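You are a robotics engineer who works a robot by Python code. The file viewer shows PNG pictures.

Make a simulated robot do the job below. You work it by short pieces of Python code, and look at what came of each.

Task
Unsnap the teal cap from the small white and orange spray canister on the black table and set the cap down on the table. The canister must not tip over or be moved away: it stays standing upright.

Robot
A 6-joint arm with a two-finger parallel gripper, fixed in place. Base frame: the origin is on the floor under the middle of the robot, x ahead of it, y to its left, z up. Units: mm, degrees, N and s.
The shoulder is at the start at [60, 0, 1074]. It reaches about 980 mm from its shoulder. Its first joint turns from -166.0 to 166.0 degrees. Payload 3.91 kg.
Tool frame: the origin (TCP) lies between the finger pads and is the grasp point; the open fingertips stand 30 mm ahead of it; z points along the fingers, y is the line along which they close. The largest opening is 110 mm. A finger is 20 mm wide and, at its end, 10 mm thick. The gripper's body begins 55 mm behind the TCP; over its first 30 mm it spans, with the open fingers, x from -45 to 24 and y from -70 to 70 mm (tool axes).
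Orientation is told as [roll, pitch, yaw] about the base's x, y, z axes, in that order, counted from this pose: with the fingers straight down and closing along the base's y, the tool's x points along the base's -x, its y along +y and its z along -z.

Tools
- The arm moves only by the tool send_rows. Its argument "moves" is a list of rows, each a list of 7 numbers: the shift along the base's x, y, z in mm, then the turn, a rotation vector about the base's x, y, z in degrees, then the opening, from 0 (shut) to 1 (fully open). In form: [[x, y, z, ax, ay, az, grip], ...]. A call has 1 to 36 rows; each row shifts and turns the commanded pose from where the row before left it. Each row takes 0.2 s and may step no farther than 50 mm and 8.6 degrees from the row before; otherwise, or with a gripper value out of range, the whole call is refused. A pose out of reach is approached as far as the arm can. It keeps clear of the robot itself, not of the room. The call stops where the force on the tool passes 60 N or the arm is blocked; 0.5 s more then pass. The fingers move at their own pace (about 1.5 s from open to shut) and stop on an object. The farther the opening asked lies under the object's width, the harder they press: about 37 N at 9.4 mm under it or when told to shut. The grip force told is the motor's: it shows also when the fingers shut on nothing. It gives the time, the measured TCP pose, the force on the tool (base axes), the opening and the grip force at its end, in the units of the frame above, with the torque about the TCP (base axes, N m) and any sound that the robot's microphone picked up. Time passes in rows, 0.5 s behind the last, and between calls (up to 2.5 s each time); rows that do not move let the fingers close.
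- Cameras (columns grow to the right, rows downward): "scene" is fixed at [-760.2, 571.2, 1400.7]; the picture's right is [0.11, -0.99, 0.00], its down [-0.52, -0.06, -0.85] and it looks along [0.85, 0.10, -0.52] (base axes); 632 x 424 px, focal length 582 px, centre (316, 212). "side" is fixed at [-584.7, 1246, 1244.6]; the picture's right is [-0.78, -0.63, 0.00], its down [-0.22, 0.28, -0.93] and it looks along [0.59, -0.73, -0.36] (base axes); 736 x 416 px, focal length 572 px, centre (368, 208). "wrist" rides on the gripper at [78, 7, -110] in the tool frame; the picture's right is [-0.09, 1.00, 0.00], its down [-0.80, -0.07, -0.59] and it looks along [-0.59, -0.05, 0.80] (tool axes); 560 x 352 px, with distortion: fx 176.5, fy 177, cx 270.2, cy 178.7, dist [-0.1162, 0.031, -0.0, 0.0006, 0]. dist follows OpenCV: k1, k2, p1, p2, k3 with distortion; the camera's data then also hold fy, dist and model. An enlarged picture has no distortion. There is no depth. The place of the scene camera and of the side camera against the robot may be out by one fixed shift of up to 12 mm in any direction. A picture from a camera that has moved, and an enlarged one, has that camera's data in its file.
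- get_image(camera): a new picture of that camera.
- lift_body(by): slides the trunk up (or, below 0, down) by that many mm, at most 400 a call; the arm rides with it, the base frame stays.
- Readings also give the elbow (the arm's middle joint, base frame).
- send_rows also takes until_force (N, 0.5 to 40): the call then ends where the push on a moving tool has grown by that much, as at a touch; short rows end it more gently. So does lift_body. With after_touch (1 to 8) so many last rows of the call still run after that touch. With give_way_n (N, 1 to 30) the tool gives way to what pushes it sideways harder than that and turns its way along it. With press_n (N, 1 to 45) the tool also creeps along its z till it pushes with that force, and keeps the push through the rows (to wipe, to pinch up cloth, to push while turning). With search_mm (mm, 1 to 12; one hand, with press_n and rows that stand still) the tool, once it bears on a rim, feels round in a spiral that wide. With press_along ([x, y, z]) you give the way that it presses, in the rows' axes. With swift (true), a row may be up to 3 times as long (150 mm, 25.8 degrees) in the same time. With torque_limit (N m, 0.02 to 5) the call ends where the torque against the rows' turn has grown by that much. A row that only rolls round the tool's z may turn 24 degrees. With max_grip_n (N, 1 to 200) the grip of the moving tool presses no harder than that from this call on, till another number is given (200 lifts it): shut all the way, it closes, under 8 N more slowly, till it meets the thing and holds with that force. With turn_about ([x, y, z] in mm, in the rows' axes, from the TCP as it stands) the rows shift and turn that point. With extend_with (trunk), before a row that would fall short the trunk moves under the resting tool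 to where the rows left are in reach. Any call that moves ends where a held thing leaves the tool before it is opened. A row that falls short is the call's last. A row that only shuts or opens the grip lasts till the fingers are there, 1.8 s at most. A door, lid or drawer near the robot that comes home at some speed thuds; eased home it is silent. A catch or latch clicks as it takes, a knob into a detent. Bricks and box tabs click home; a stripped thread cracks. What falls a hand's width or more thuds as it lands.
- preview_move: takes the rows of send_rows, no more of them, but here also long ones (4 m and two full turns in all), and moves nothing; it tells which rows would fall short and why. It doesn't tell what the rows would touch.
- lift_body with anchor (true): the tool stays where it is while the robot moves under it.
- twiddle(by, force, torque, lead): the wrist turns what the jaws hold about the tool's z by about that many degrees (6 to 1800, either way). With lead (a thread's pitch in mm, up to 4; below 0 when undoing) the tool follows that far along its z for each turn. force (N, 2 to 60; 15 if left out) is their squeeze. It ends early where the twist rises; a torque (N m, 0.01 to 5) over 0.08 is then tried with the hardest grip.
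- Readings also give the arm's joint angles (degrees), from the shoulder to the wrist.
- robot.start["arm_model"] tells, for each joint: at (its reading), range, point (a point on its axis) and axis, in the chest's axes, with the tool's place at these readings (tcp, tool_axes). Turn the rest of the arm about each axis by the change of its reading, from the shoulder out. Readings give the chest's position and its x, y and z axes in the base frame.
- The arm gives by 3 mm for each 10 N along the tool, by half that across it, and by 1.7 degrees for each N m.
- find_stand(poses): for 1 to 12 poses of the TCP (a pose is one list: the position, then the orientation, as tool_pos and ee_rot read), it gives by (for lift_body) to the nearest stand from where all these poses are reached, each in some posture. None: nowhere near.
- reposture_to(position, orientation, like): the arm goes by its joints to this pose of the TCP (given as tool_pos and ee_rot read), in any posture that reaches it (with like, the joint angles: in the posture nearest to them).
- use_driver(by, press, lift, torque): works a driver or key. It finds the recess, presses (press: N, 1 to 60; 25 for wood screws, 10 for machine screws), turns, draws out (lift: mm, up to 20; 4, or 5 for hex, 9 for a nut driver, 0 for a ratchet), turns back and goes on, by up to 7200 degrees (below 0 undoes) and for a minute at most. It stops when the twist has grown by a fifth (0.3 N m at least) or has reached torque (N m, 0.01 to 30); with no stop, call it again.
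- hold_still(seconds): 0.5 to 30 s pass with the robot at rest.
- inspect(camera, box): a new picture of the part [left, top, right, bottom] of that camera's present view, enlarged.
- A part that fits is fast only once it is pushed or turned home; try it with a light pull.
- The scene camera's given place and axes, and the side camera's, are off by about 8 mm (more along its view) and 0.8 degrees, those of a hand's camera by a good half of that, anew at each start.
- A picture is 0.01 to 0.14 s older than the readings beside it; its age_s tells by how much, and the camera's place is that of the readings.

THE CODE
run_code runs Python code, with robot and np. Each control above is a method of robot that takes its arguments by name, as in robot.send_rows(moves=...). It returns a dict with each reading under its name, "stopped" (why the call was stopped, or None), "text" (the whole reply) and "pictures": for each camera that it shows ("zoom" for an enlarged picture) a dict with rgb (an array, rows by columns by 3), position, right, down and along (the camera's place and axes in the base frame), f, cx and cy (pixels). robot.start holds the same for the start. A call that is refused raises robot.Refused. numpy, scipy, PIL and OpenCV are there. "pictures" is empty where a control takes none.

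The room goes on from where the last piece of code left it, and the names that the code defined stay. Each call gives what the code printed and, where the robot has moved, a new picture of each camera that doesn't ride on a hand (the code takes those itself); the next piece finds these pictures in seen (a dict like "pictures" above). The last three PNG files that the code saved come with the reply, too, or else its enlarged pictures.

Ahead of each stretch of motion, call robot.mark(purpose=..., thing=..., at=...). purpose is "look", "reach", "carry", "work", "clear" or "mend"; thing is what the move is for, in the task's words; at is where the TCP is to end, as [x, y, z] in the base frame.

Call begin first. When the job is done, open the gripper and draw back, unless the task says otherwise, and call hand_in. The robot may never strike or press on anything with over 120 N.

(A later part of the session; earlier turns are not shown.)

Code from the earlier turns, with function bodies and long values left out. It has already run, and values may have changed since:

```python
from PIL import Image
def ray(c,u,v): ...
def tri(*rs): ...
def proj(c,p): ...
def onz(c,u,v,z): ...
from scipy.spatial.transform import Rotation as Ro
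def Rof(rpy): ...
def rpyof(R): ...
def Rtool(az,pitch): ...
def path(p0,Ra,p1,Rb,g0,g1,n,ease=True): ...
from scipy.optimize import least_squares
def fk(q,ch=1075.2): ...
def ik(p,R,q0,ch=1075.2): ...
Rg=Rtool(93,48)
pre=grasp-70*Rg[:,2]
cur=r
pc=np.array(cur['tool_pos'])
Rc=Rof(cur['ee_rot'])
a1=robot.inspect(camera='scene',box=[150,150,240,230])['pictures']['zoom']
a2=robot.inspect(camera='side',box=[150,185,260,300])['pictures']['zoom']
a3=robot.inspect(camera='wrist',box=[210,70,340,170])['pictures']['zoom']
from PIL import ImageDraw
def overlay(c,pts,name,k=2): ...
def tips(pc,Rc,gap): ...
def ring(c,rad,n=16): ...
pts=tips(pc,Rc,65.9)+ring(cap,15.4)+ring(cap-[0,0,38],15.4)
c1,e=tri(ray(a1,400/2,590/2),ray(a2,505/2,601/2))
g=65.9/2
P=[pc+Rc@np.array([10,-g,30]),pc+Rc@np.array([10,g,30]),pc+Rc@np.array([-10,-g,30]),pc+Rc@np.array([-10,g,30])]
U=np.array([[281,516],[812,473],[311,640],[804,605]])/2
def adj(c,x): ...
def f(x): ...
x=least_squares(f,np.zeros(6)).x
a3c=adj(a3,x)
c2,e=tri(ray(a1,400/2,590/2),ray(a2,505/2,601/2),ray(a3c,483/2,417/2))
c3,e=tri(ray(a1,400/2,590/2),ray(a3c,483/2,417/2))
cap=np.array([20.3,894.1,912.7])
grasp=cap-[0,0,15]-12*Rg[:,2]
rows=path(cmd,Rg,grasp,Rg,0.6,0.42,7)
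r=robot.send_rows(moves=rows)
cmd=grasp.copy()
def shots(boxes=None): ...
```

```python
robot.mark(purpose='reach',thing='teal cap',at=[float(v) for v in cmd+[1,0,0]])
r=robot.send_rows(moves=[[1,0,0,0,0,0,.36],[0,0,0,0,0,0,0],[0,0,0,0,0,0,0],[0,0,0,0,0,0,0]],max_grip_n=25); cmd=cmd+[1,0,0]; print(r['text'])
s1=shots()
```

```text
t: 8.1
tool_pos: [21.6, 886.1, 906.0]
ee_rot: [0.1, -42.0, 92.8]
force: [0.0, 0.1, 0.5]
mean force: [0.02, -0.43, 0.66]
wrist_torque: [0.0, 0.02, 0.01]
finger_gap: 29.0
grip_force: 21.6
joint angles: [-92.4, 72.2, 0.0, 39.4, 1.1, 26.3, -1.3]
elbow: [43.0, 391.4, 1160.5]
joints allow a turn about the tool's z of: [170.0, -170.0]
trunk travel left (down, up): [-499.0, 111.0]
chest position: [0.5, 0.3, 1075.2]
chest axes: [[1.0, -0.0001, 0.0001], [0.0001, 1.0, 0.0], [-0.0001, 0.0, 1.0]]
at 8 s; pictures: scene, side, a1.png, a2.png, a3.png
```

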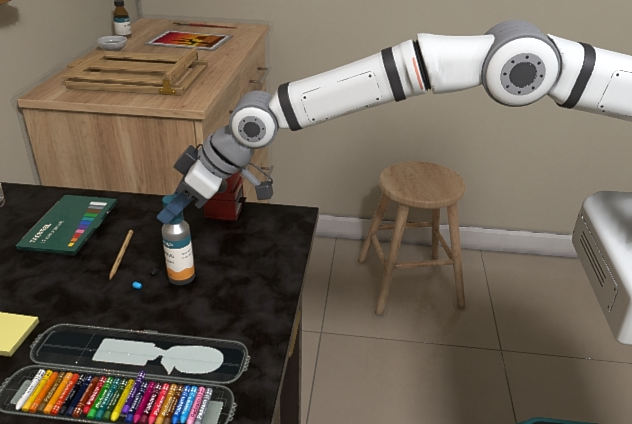

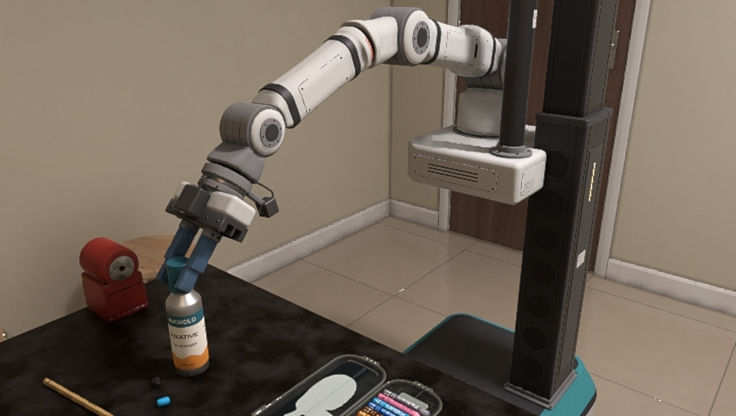

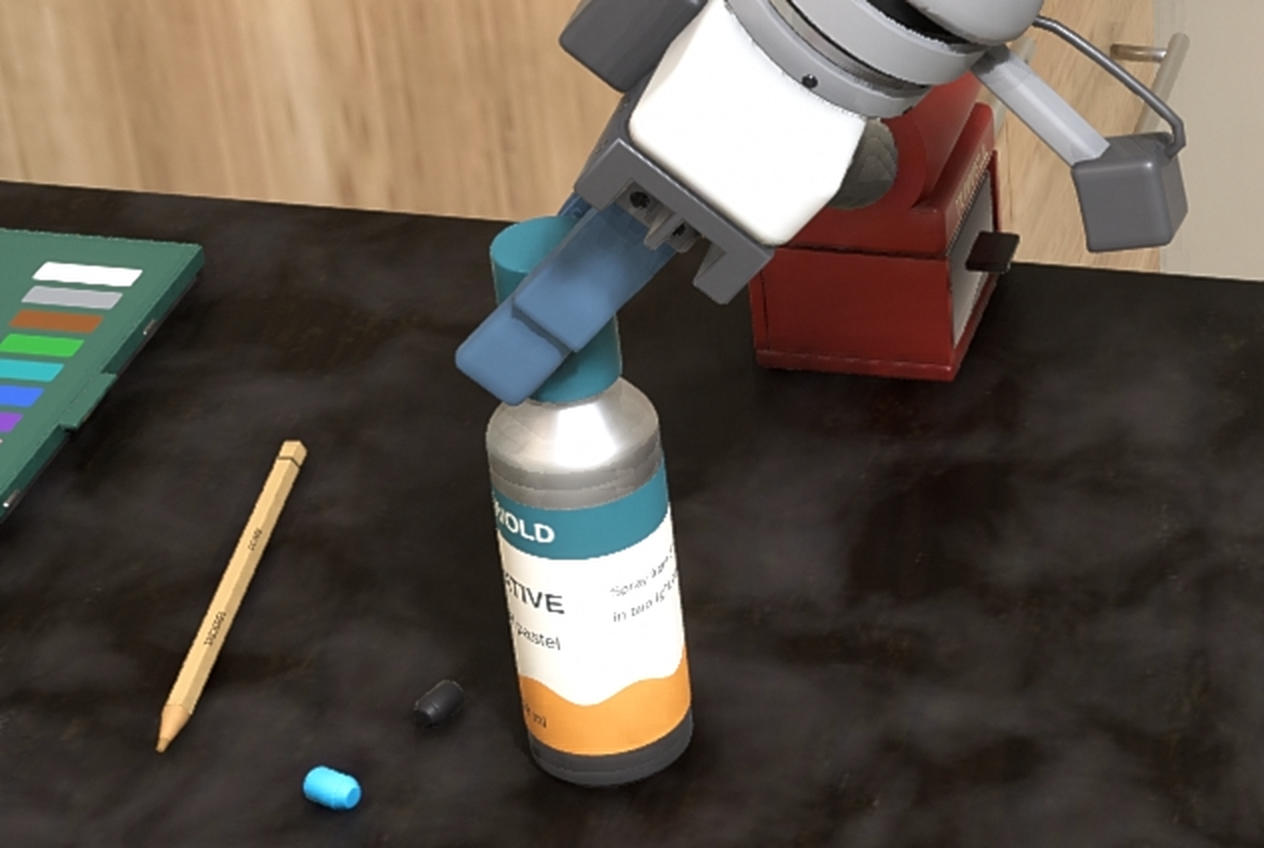

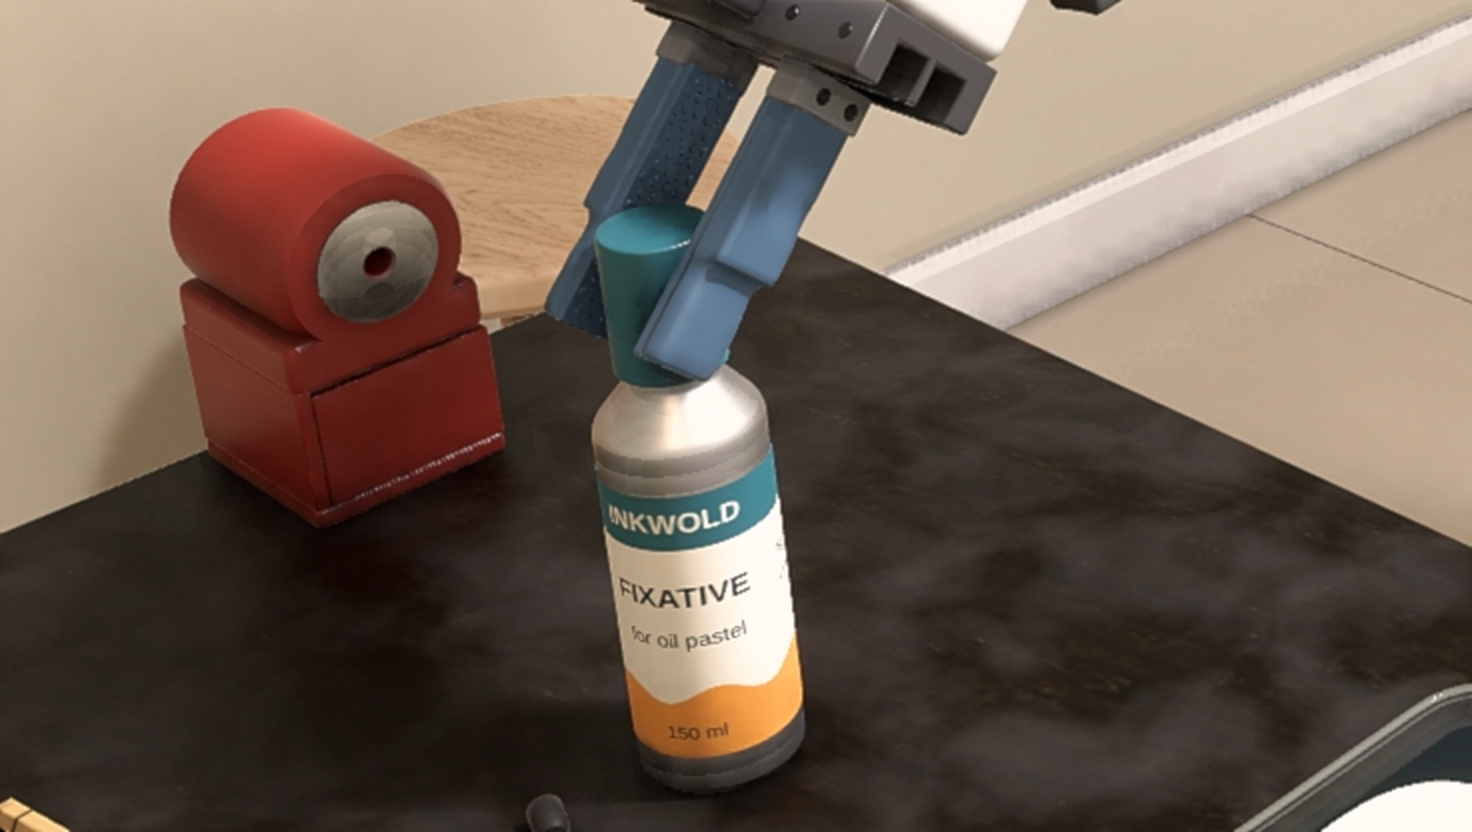

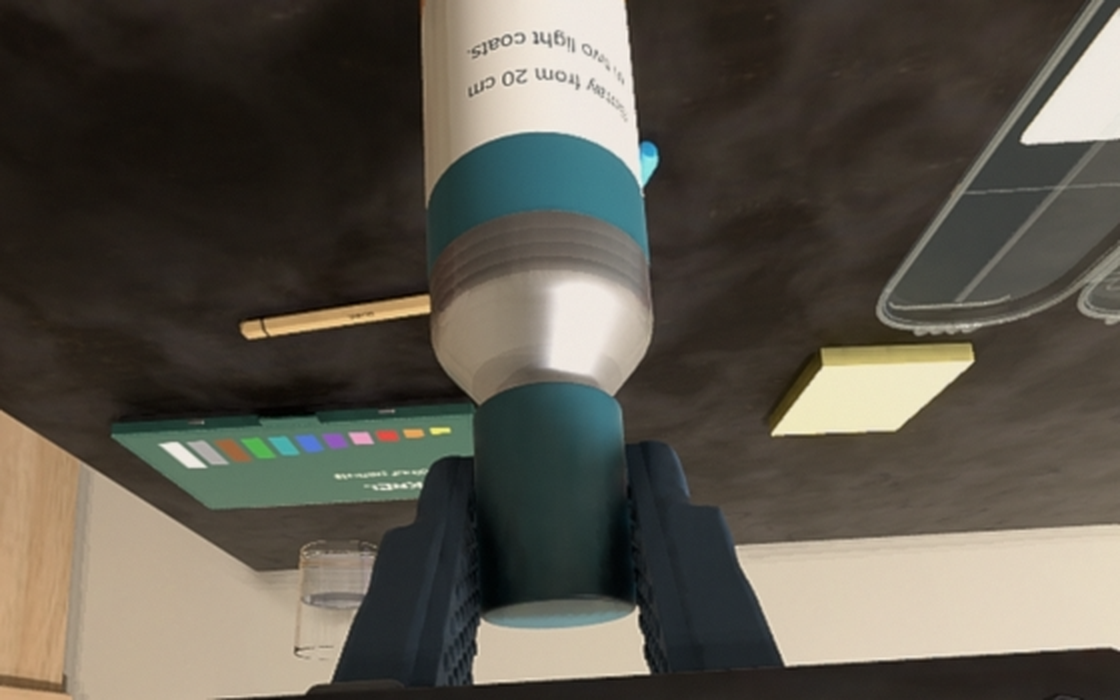

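```python
robot.mark(purpose='work',thing='teal cap',at=[float(v) for v in cmd+[0,0,6]])
r=robot.send_rows(moves=[[0,0,1.5,0,0,0,0]]*4+[[0,0,0,0,0,0,0]]*3); cmd=cmd+[0,0,6]; print(r['text'])
s2=shots()
```

```text
t: 9.6
tool_pos: [22.0, 887.1, 913.8]
ee_rot: [0.2, -42.0, 92.8]
force: [0.0, -0.4, -3.3]
mean force: [-0.21, 0.01, -1.47]
wrist_torque: [-0.02, 0.01, -0.04]
finger_gap: 29.0
grip_force: 21.3
joint angles: [-92.3, 71.6, 0.0, 39.7, 1.2, 26.7, -1.5]
elbow: [43.2, 389.7, 1165.6]
joints allow a turn about the tool's z of: [170.0, -170.0]
trunk travel left (down, up): [-499.0, 111.0]
chest position: [0.5, 0.4, 1075.2]
chest axes: [[1.0, -0.0001, 0.0], [0.0001, 1.0, -0.0002], [0.0, 0.0002, 1.0]]
at 10 s; pictures: scene, side, a1.png, a2.png, a3.png
```

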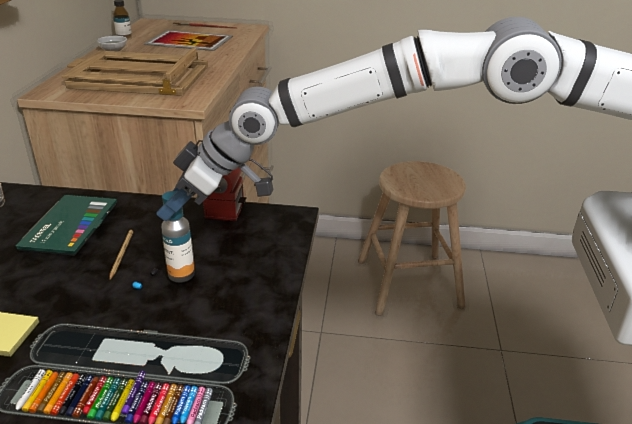

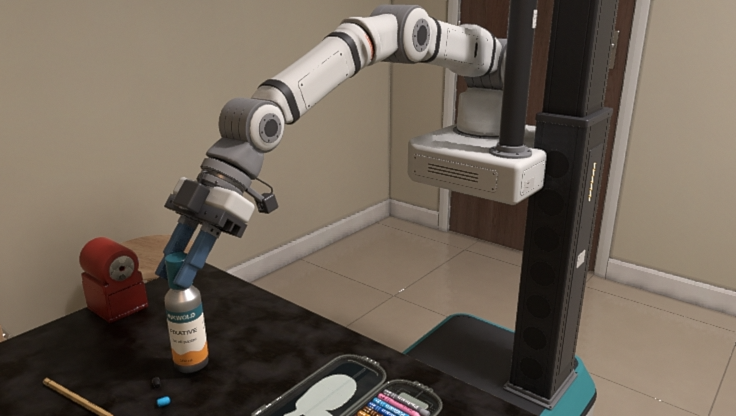

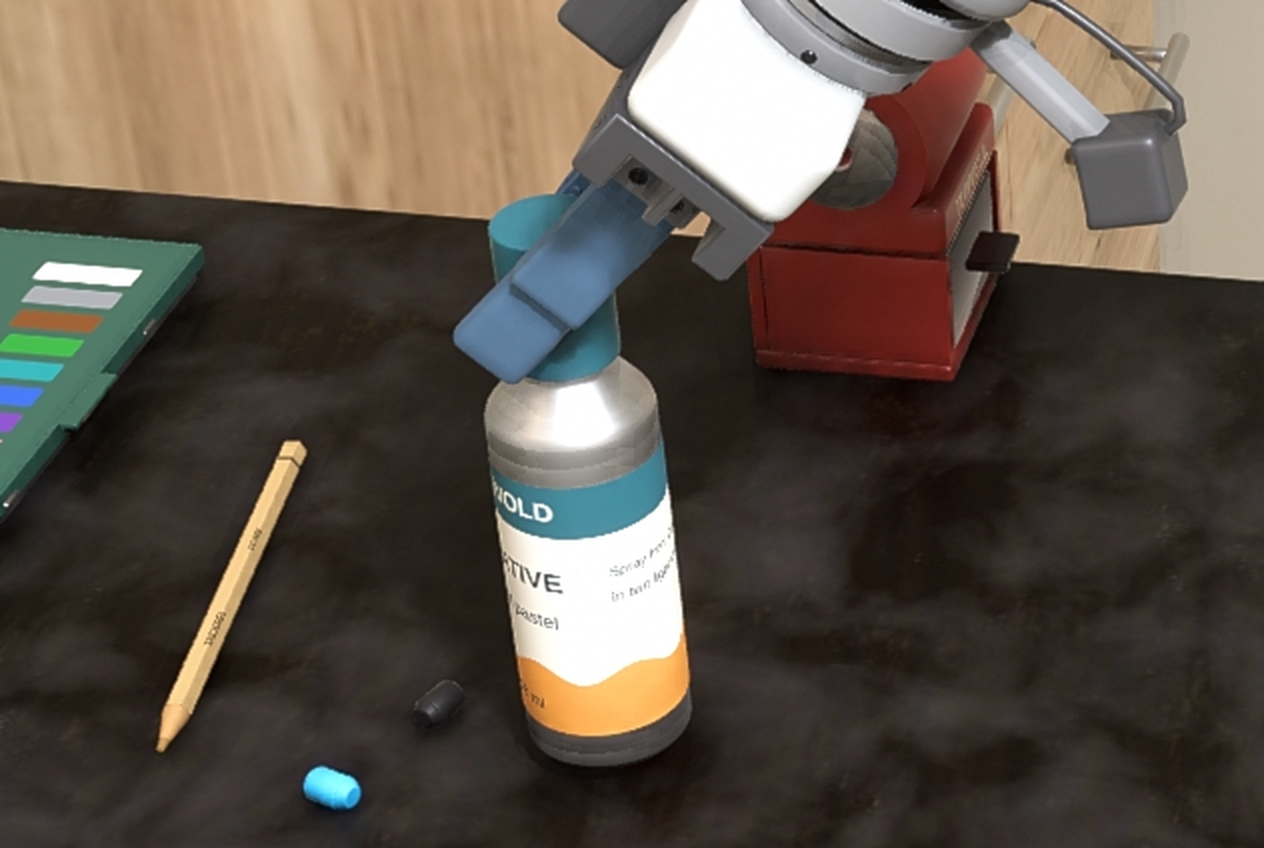

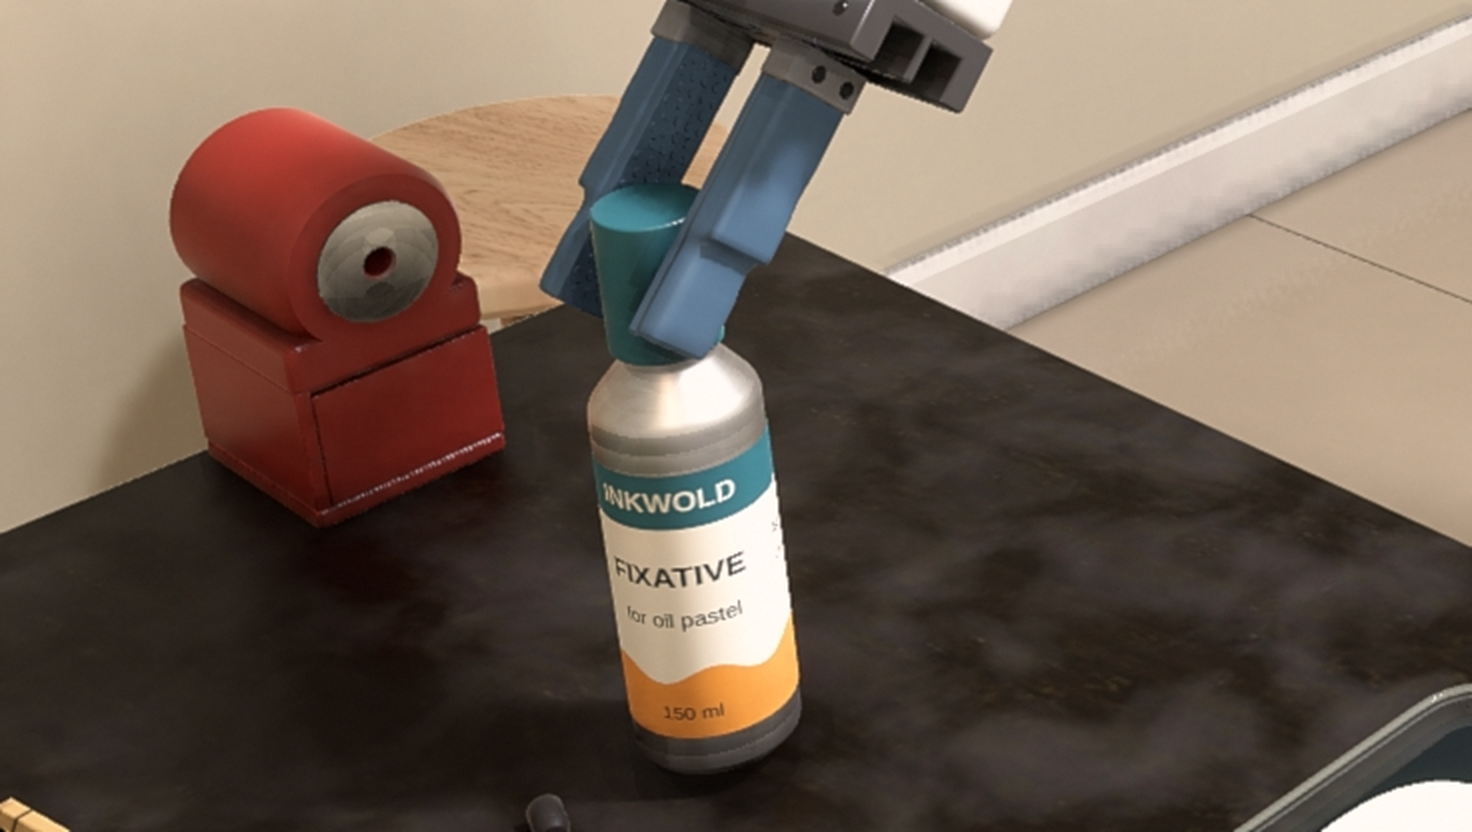

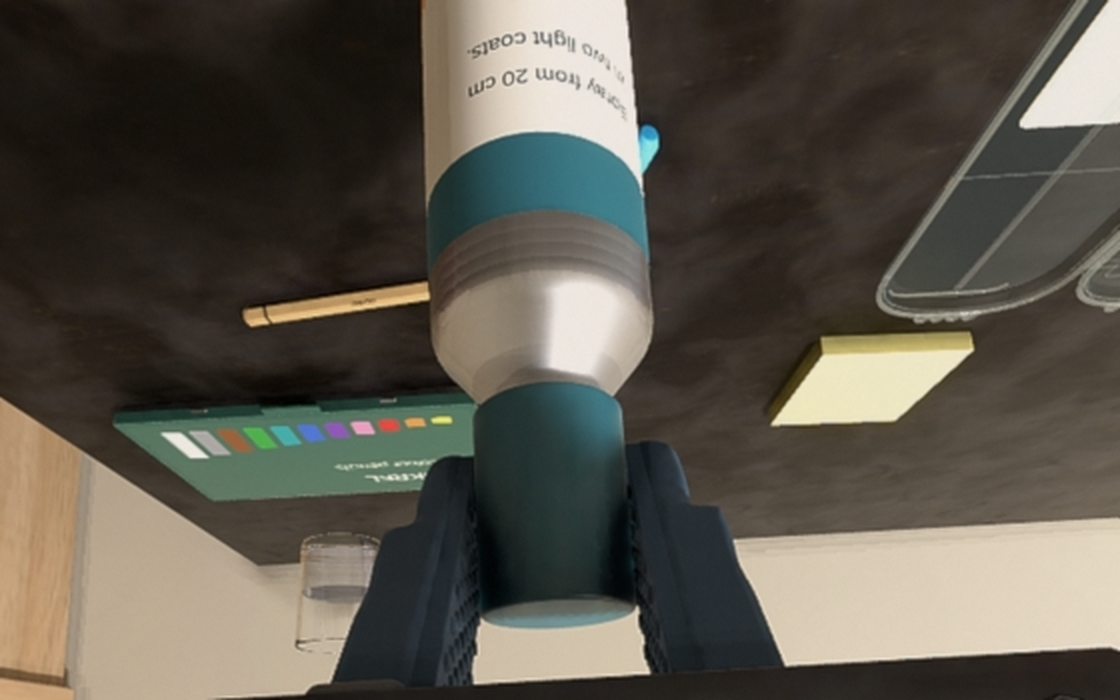

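```python
robot.mark(purpose='work',thing='teal cap',at=[float(v) for v in cmd+[0,0,-8.5]])
r=robot.send_rows(moves=[[0,0,-2,0,0,0,0]]*3+[[0,0,-1.25,0,0,0,0]]*2+[[0,0,0,0,0,0,0]]*3,max_grip_n=200); cmd=cmd+[0,0,-8.5]; print(r['text'])
s3=shots()
```

```text
t: 11.3
tool_pos: [21.3, 887.0, 907.2]
ee_rot: [0.0, -42.2, 93.0]
force: [0.2, 0.3, 2.9]
mean force: [0.35, 0.16, 2.92]
wrist_torque: [0.0, -0.04, -0.03]
finger_gap: 28.3
grip_force: 36.7
joint angles: [-92.4, 72.3, 0.0, 39.3, 1.0, 26.2, -1.3]
elbow: [42.4, 389.8, 1160.2]
joints allow a turn about the tool's z of: [170.0, -170.0]
trunk travel left (down, up): [-499.0, 111.0]
chest position: [0.5, 0.1, 1075.2]
chest axes: [[1.0, 0.0, 0.0001], [0.0, 1.0, 0.0001], [-0.0001, -0.0001, 1.0]]
at 11 s; pictures: scene, side, a1.png, a2.png, a3.png
```

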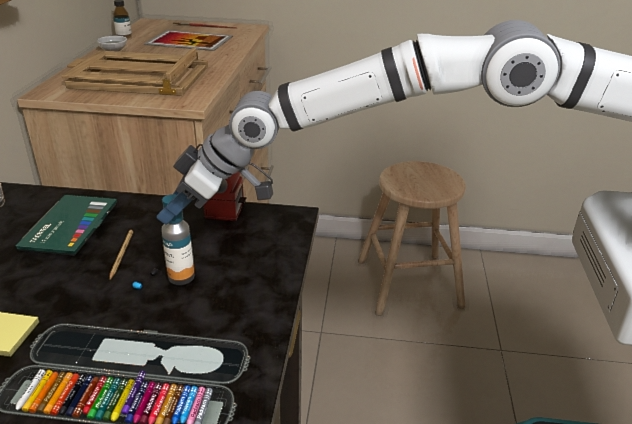

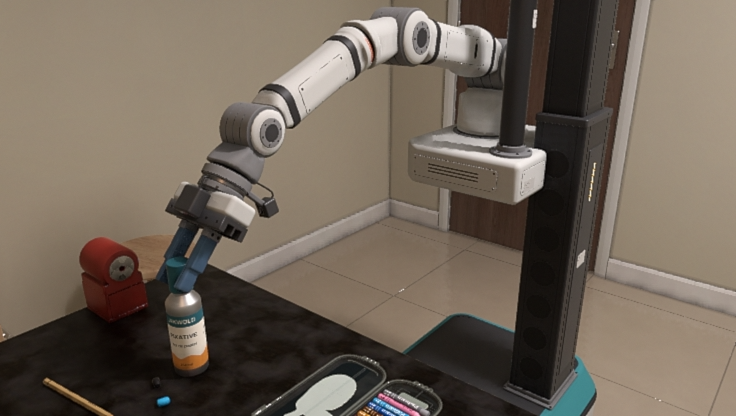

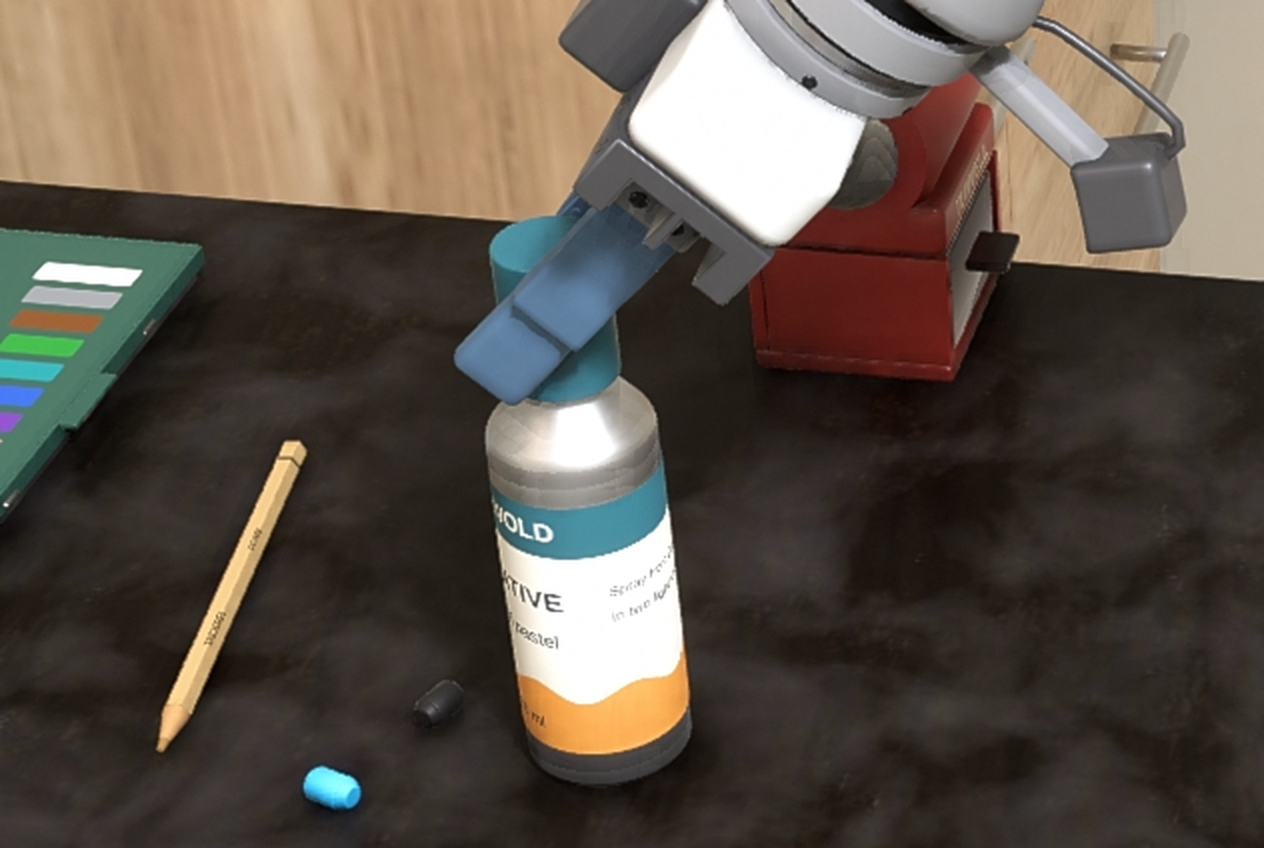

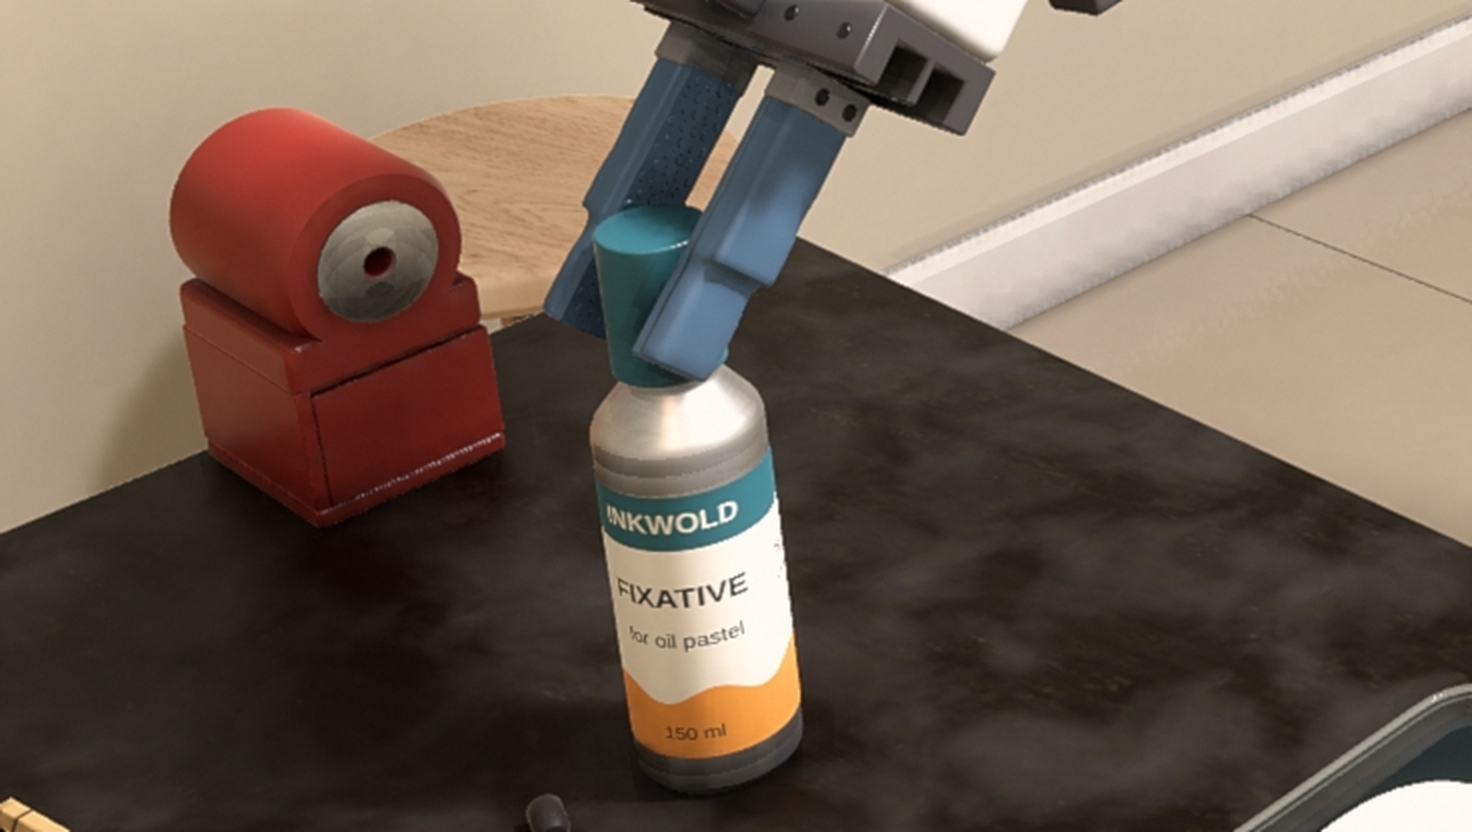

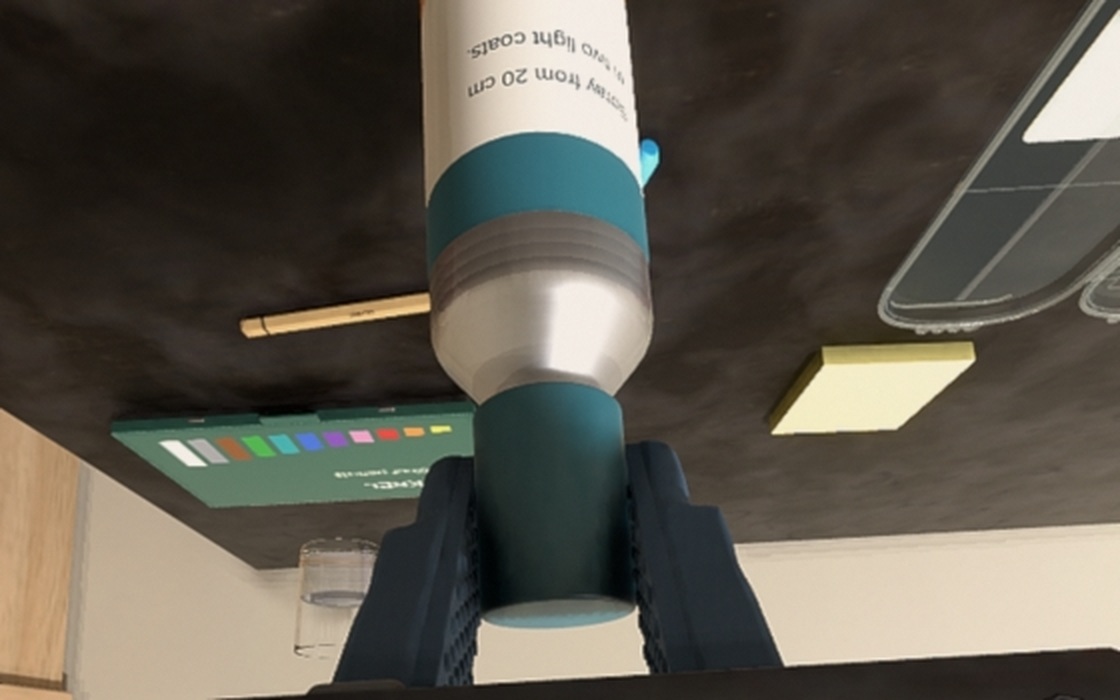

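```python
ax=np.array([np.cos(np.radians(93)),np.sin(np.radians(93)),0])
Rcmd=Rg.copy()
piv_tool=Rg.T@np.array([13.5,8.7,-32])
def rock(deg,dz,n,hold=2,g=0,**kw):
    global cmd,Rcmd
    rows=[];c=cmd.copy();R=Rcmd.copy()
    for i in range(n):
        pv=c+R@piv_tool+[0,0,dz/n]
        R=Ro.from_rotvec(ax*deg/n,degrees=True).as_matrix()@R
        c2=pv-R@piv_tool
        rows.append([*map(float,c2-c),*map(float,ax*deg/n),g]); c=c2
    return rows+[[0,0,0,0,0,0,g]]*hold,c,R
cmd=cmd+[0,0,-2]
rows,c,R=rock(3.5,0,4)
robot.mark(purpose='work',thing='teal cap',at=[float(v) for v in c])
r=robot.send_rows(moves=[[0,0,-1,0,0,0,0]]*2+rows); cmd,Rcmd=c,R; print(r['text'],cmd,rpyof(Rcmd))
s4=shots()
```

```text
t: 13.0
tool_pos: [25.5, 888.1, 907.1]
ee_rot: [3.2, -42.1, 90.9]
force: [2.1, 1.2, 5.8]
mean force: [3.0, 0.34, 5.51]
wrist_torque: [0.09, -0.52, 0.03]
finger_gap: 28.3
grip_force: 36.4
joint angles: [-91.6, 72.4, 0.0, 39.2, 5.9, 26.5, -4.8]
elbow: [48.9, 392.4, 1158.5]
joints allow a turn about the tool's z of: [180.0, -160.0]
trunk travel left (down, up): [-499.0, 111.0]
chest position: [0.7, -0.2, 1075.2]
chest axes: [[1.0, 0.0, -0.0002], [0.0, 1.0, 0.0004], [0.0002, -0.0004, 1.0]] [ 23.69707043 886.18503852 902.90887406] [  4.70497728 -41.90384806  89.85371174]
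at 13 s; pictures: scene, side, a1.png, a2.png, a3.png
```

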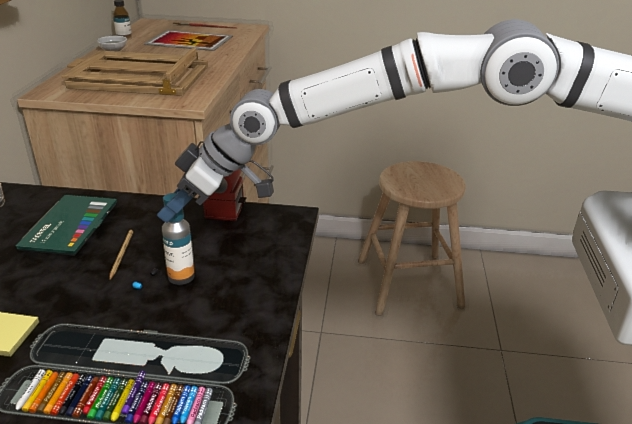

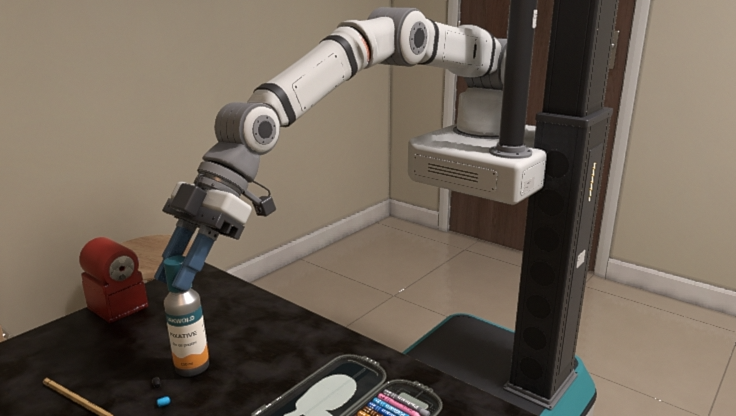

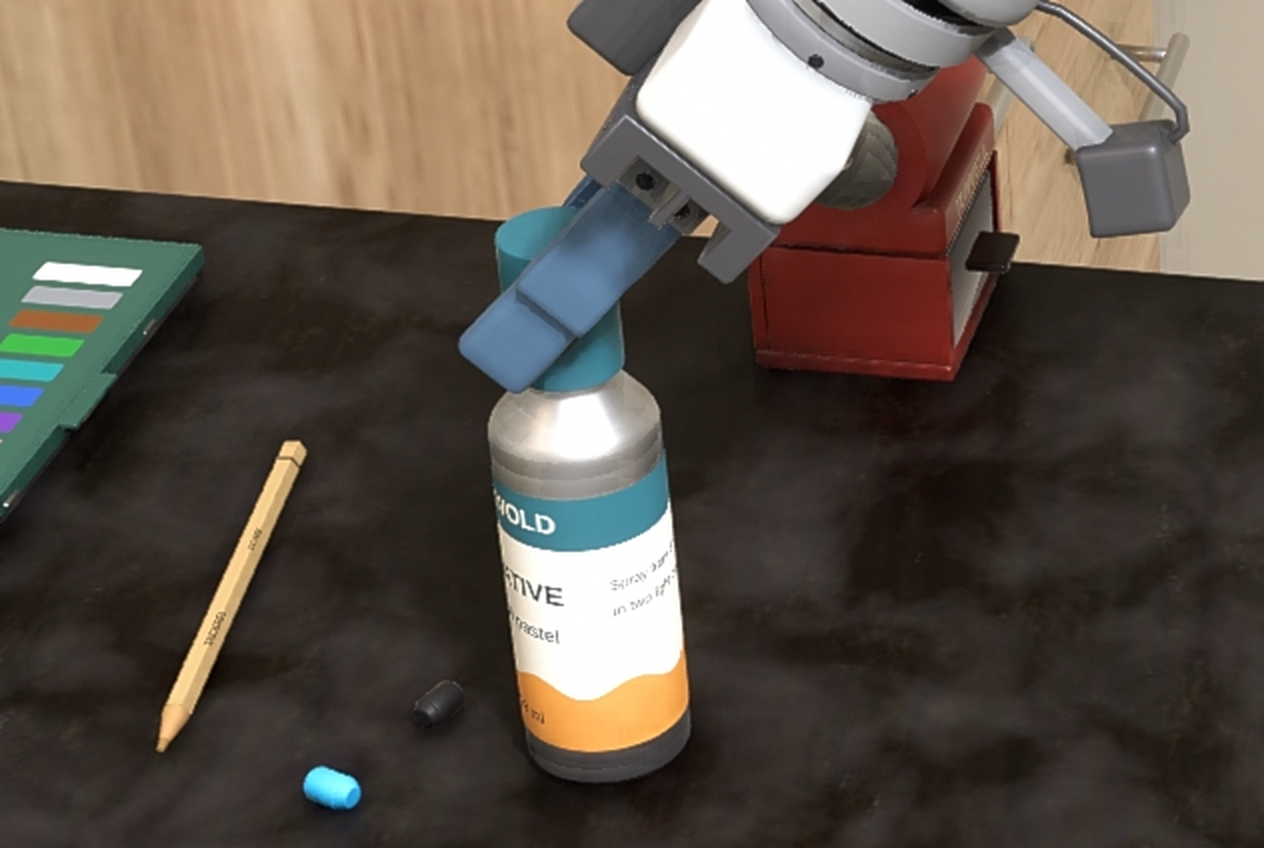

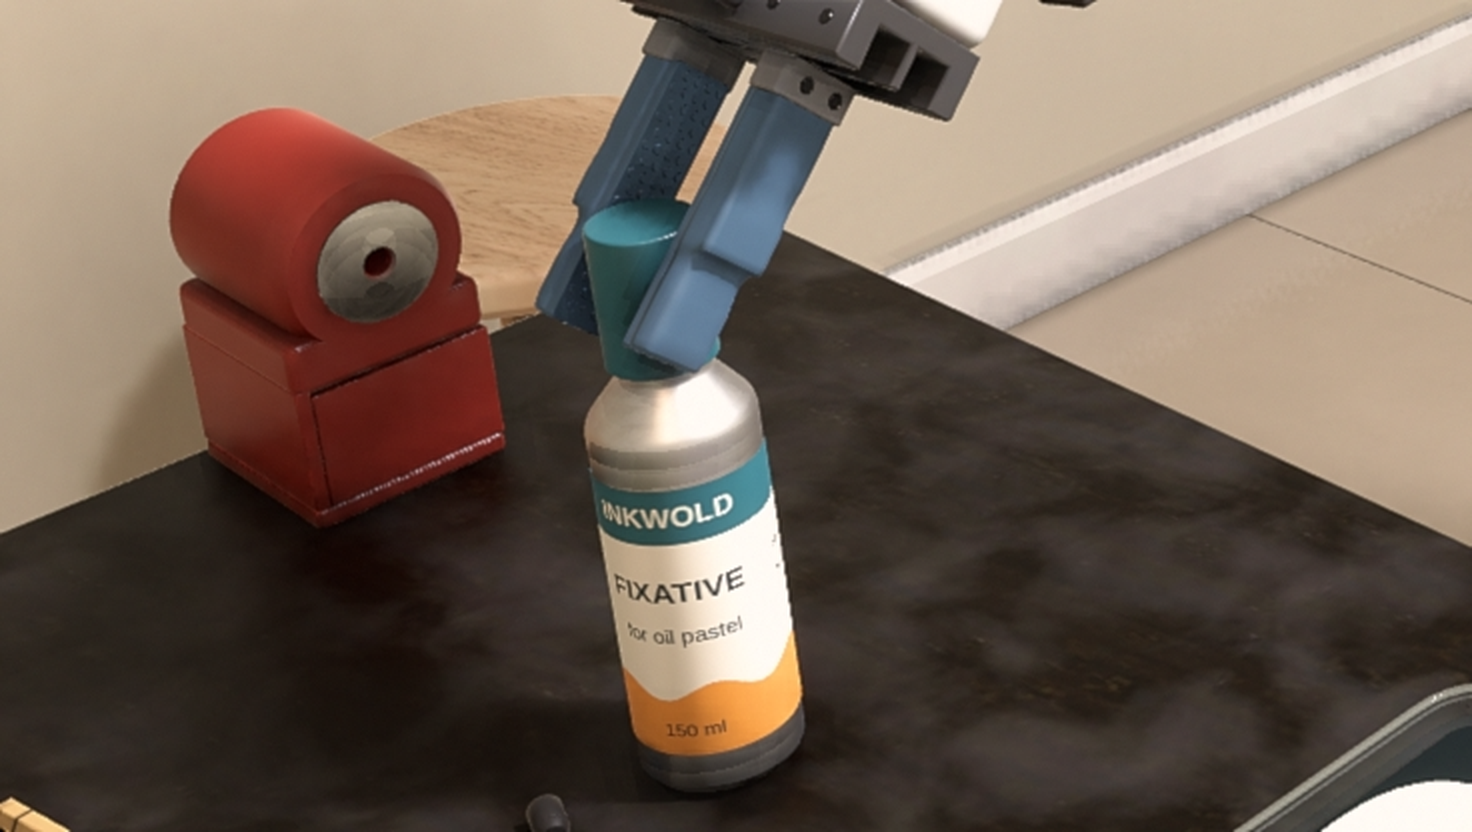

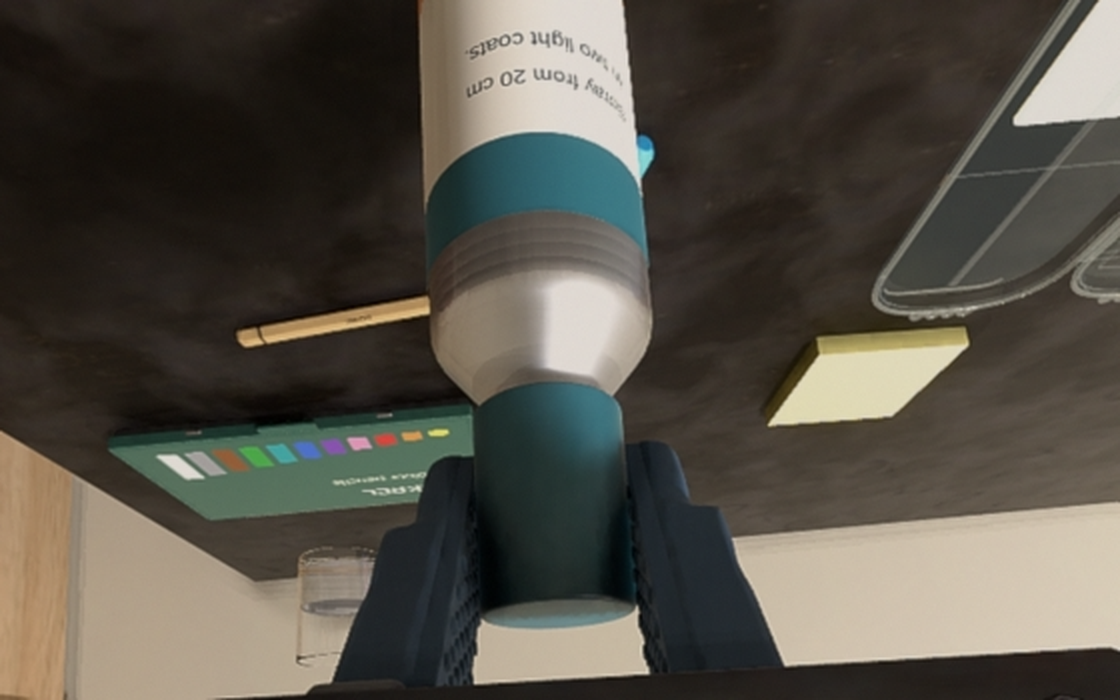

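```python
rows,c,R=rock(1.8,-6,5)
for q in rows[1:5]: q[0]-=0.7
c=c+[-2.8,0,0]
robot.mark(purpose='work',thing='teal cap',at=[float(v) for v in c])
r=robot.send_rows(moves=rows); cmd,Rcmd=c,R; print(r['text'],cmd,rpyof(Rcmd))
s5=shots()
```

```text
t: 14.5
tool_pos: [25.4, 887.1, 906.9]
ee_rot: [4.6, -42.4, 89.7]
force: [4.8, -0.3, 12.2]
mean force: [5.08, 0.28, 12.1]
wrist_torque: [0.06, -0.98, -0.03]
finger_gap: 28.4
grip_force: 36.3
joint angles: [-91.5, 72.4, 0.0, 39.3, 7.7, 26.1, -5.7]
elbow: [51.3, 393.5, 1159.8]
joints allow a turn about the tool's z of: [180.0, -160.0]
trunk travel left (down, up): [-499.0, 111.0]
chest position: [0.5, -1.2, 1073.7]
chest axes: [[1.0, 0.0, -0.0003], [0.0, 1.0, 0.0011], [0.0003, -0.0011, 1.0]] [ 21.93154544 886.23925306 897.26828064] [  7.11545811 -41.77982033  88.24560381]
at 15 s; pictures: scene, side, a1.png, a2.png, a3.png
```

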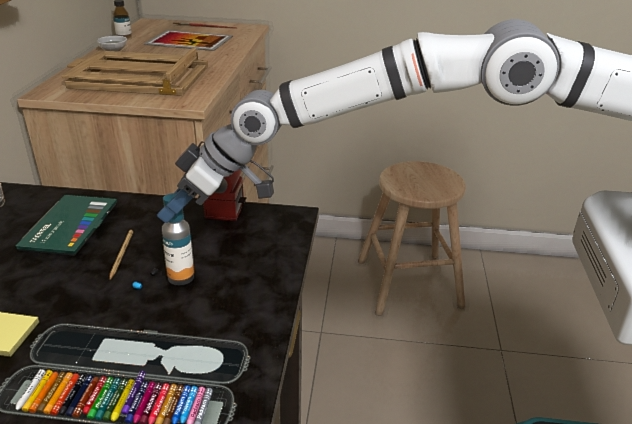

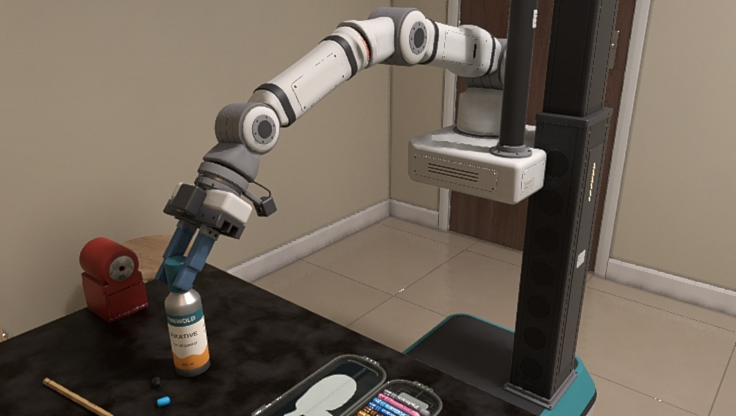

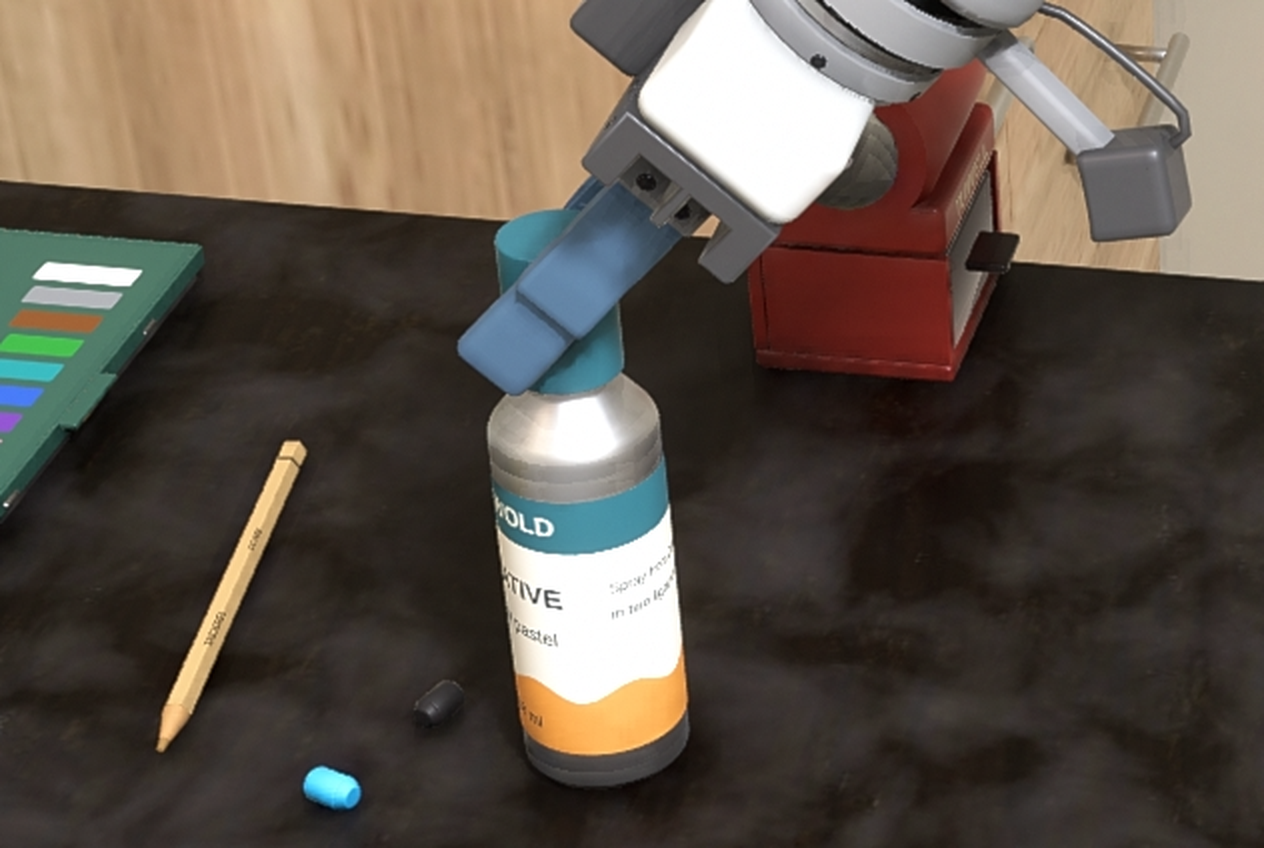

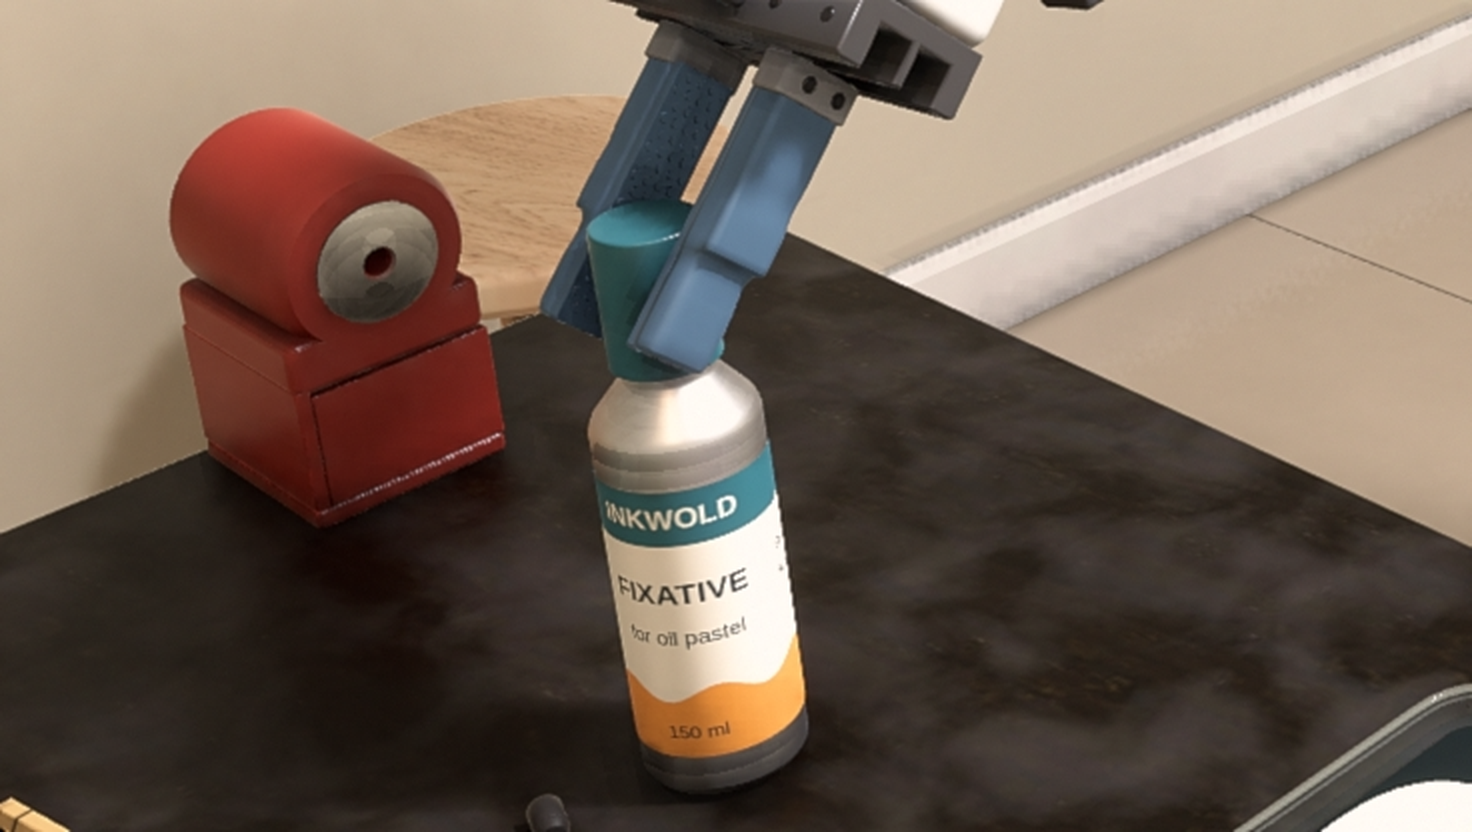

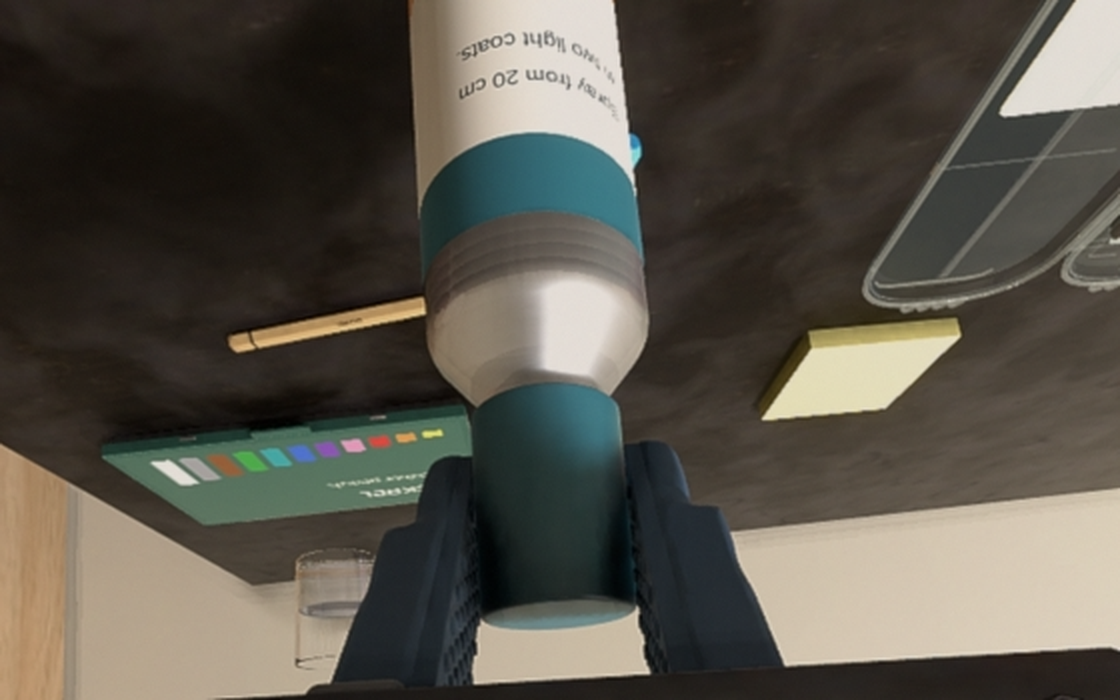

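```python
neutral=np.array([20.2,886.1,905.0])
rows=path(cmd,Rcmd,neutral,Rg,0,0,5,ease=False)
robot.mark(purpose='work',thing='teal cap',at=[float(v) for v in neutral+[0,0,6]])
r=robot.send_rows(moves=rows+[[0,0,1.5,0,0,0,0]]*4+[[0,0,0,0,0,0,0]]*3); cmd=neutral+[0,0,6]; Rcmd=Rg.copy(); print(r['text'],cmd)
s6=shots()
```

```text
t: 17.0
tool_pos: [20.0, 886.7, 910.4]
ee_rot: [0.2, -41.9, 92.9]
force: [0.8, -1.6, -1.9]
mean force: [0.1, -0.15, -1.7]
wrist_torque: [-0.02, 0.07, 0.01]
finger_gap: 28.7
grip_force: 37.0
joint angles: [-92.5, 71.9, 0.0, 39.3, 0.8, 26.9, -0.9]
elbow: [43.8, 390.3, 1164.6]
joints allow a turn about the tool's z of: [170.0, -170.0]
trunk travel left (down, up): [-499.0, 111.0]
chest position: [-1.0, -0.1, 1074.8]
chest axes: [[1.0, 0.0, 0.0001], [0.0, 1.0, -0.0003], [-0.0001, 0.0003, 1.0]] [ 20.2 886.1 911. ]
at 17 s; pictures: scene, side, a1.png, a2.png, a3.png
```

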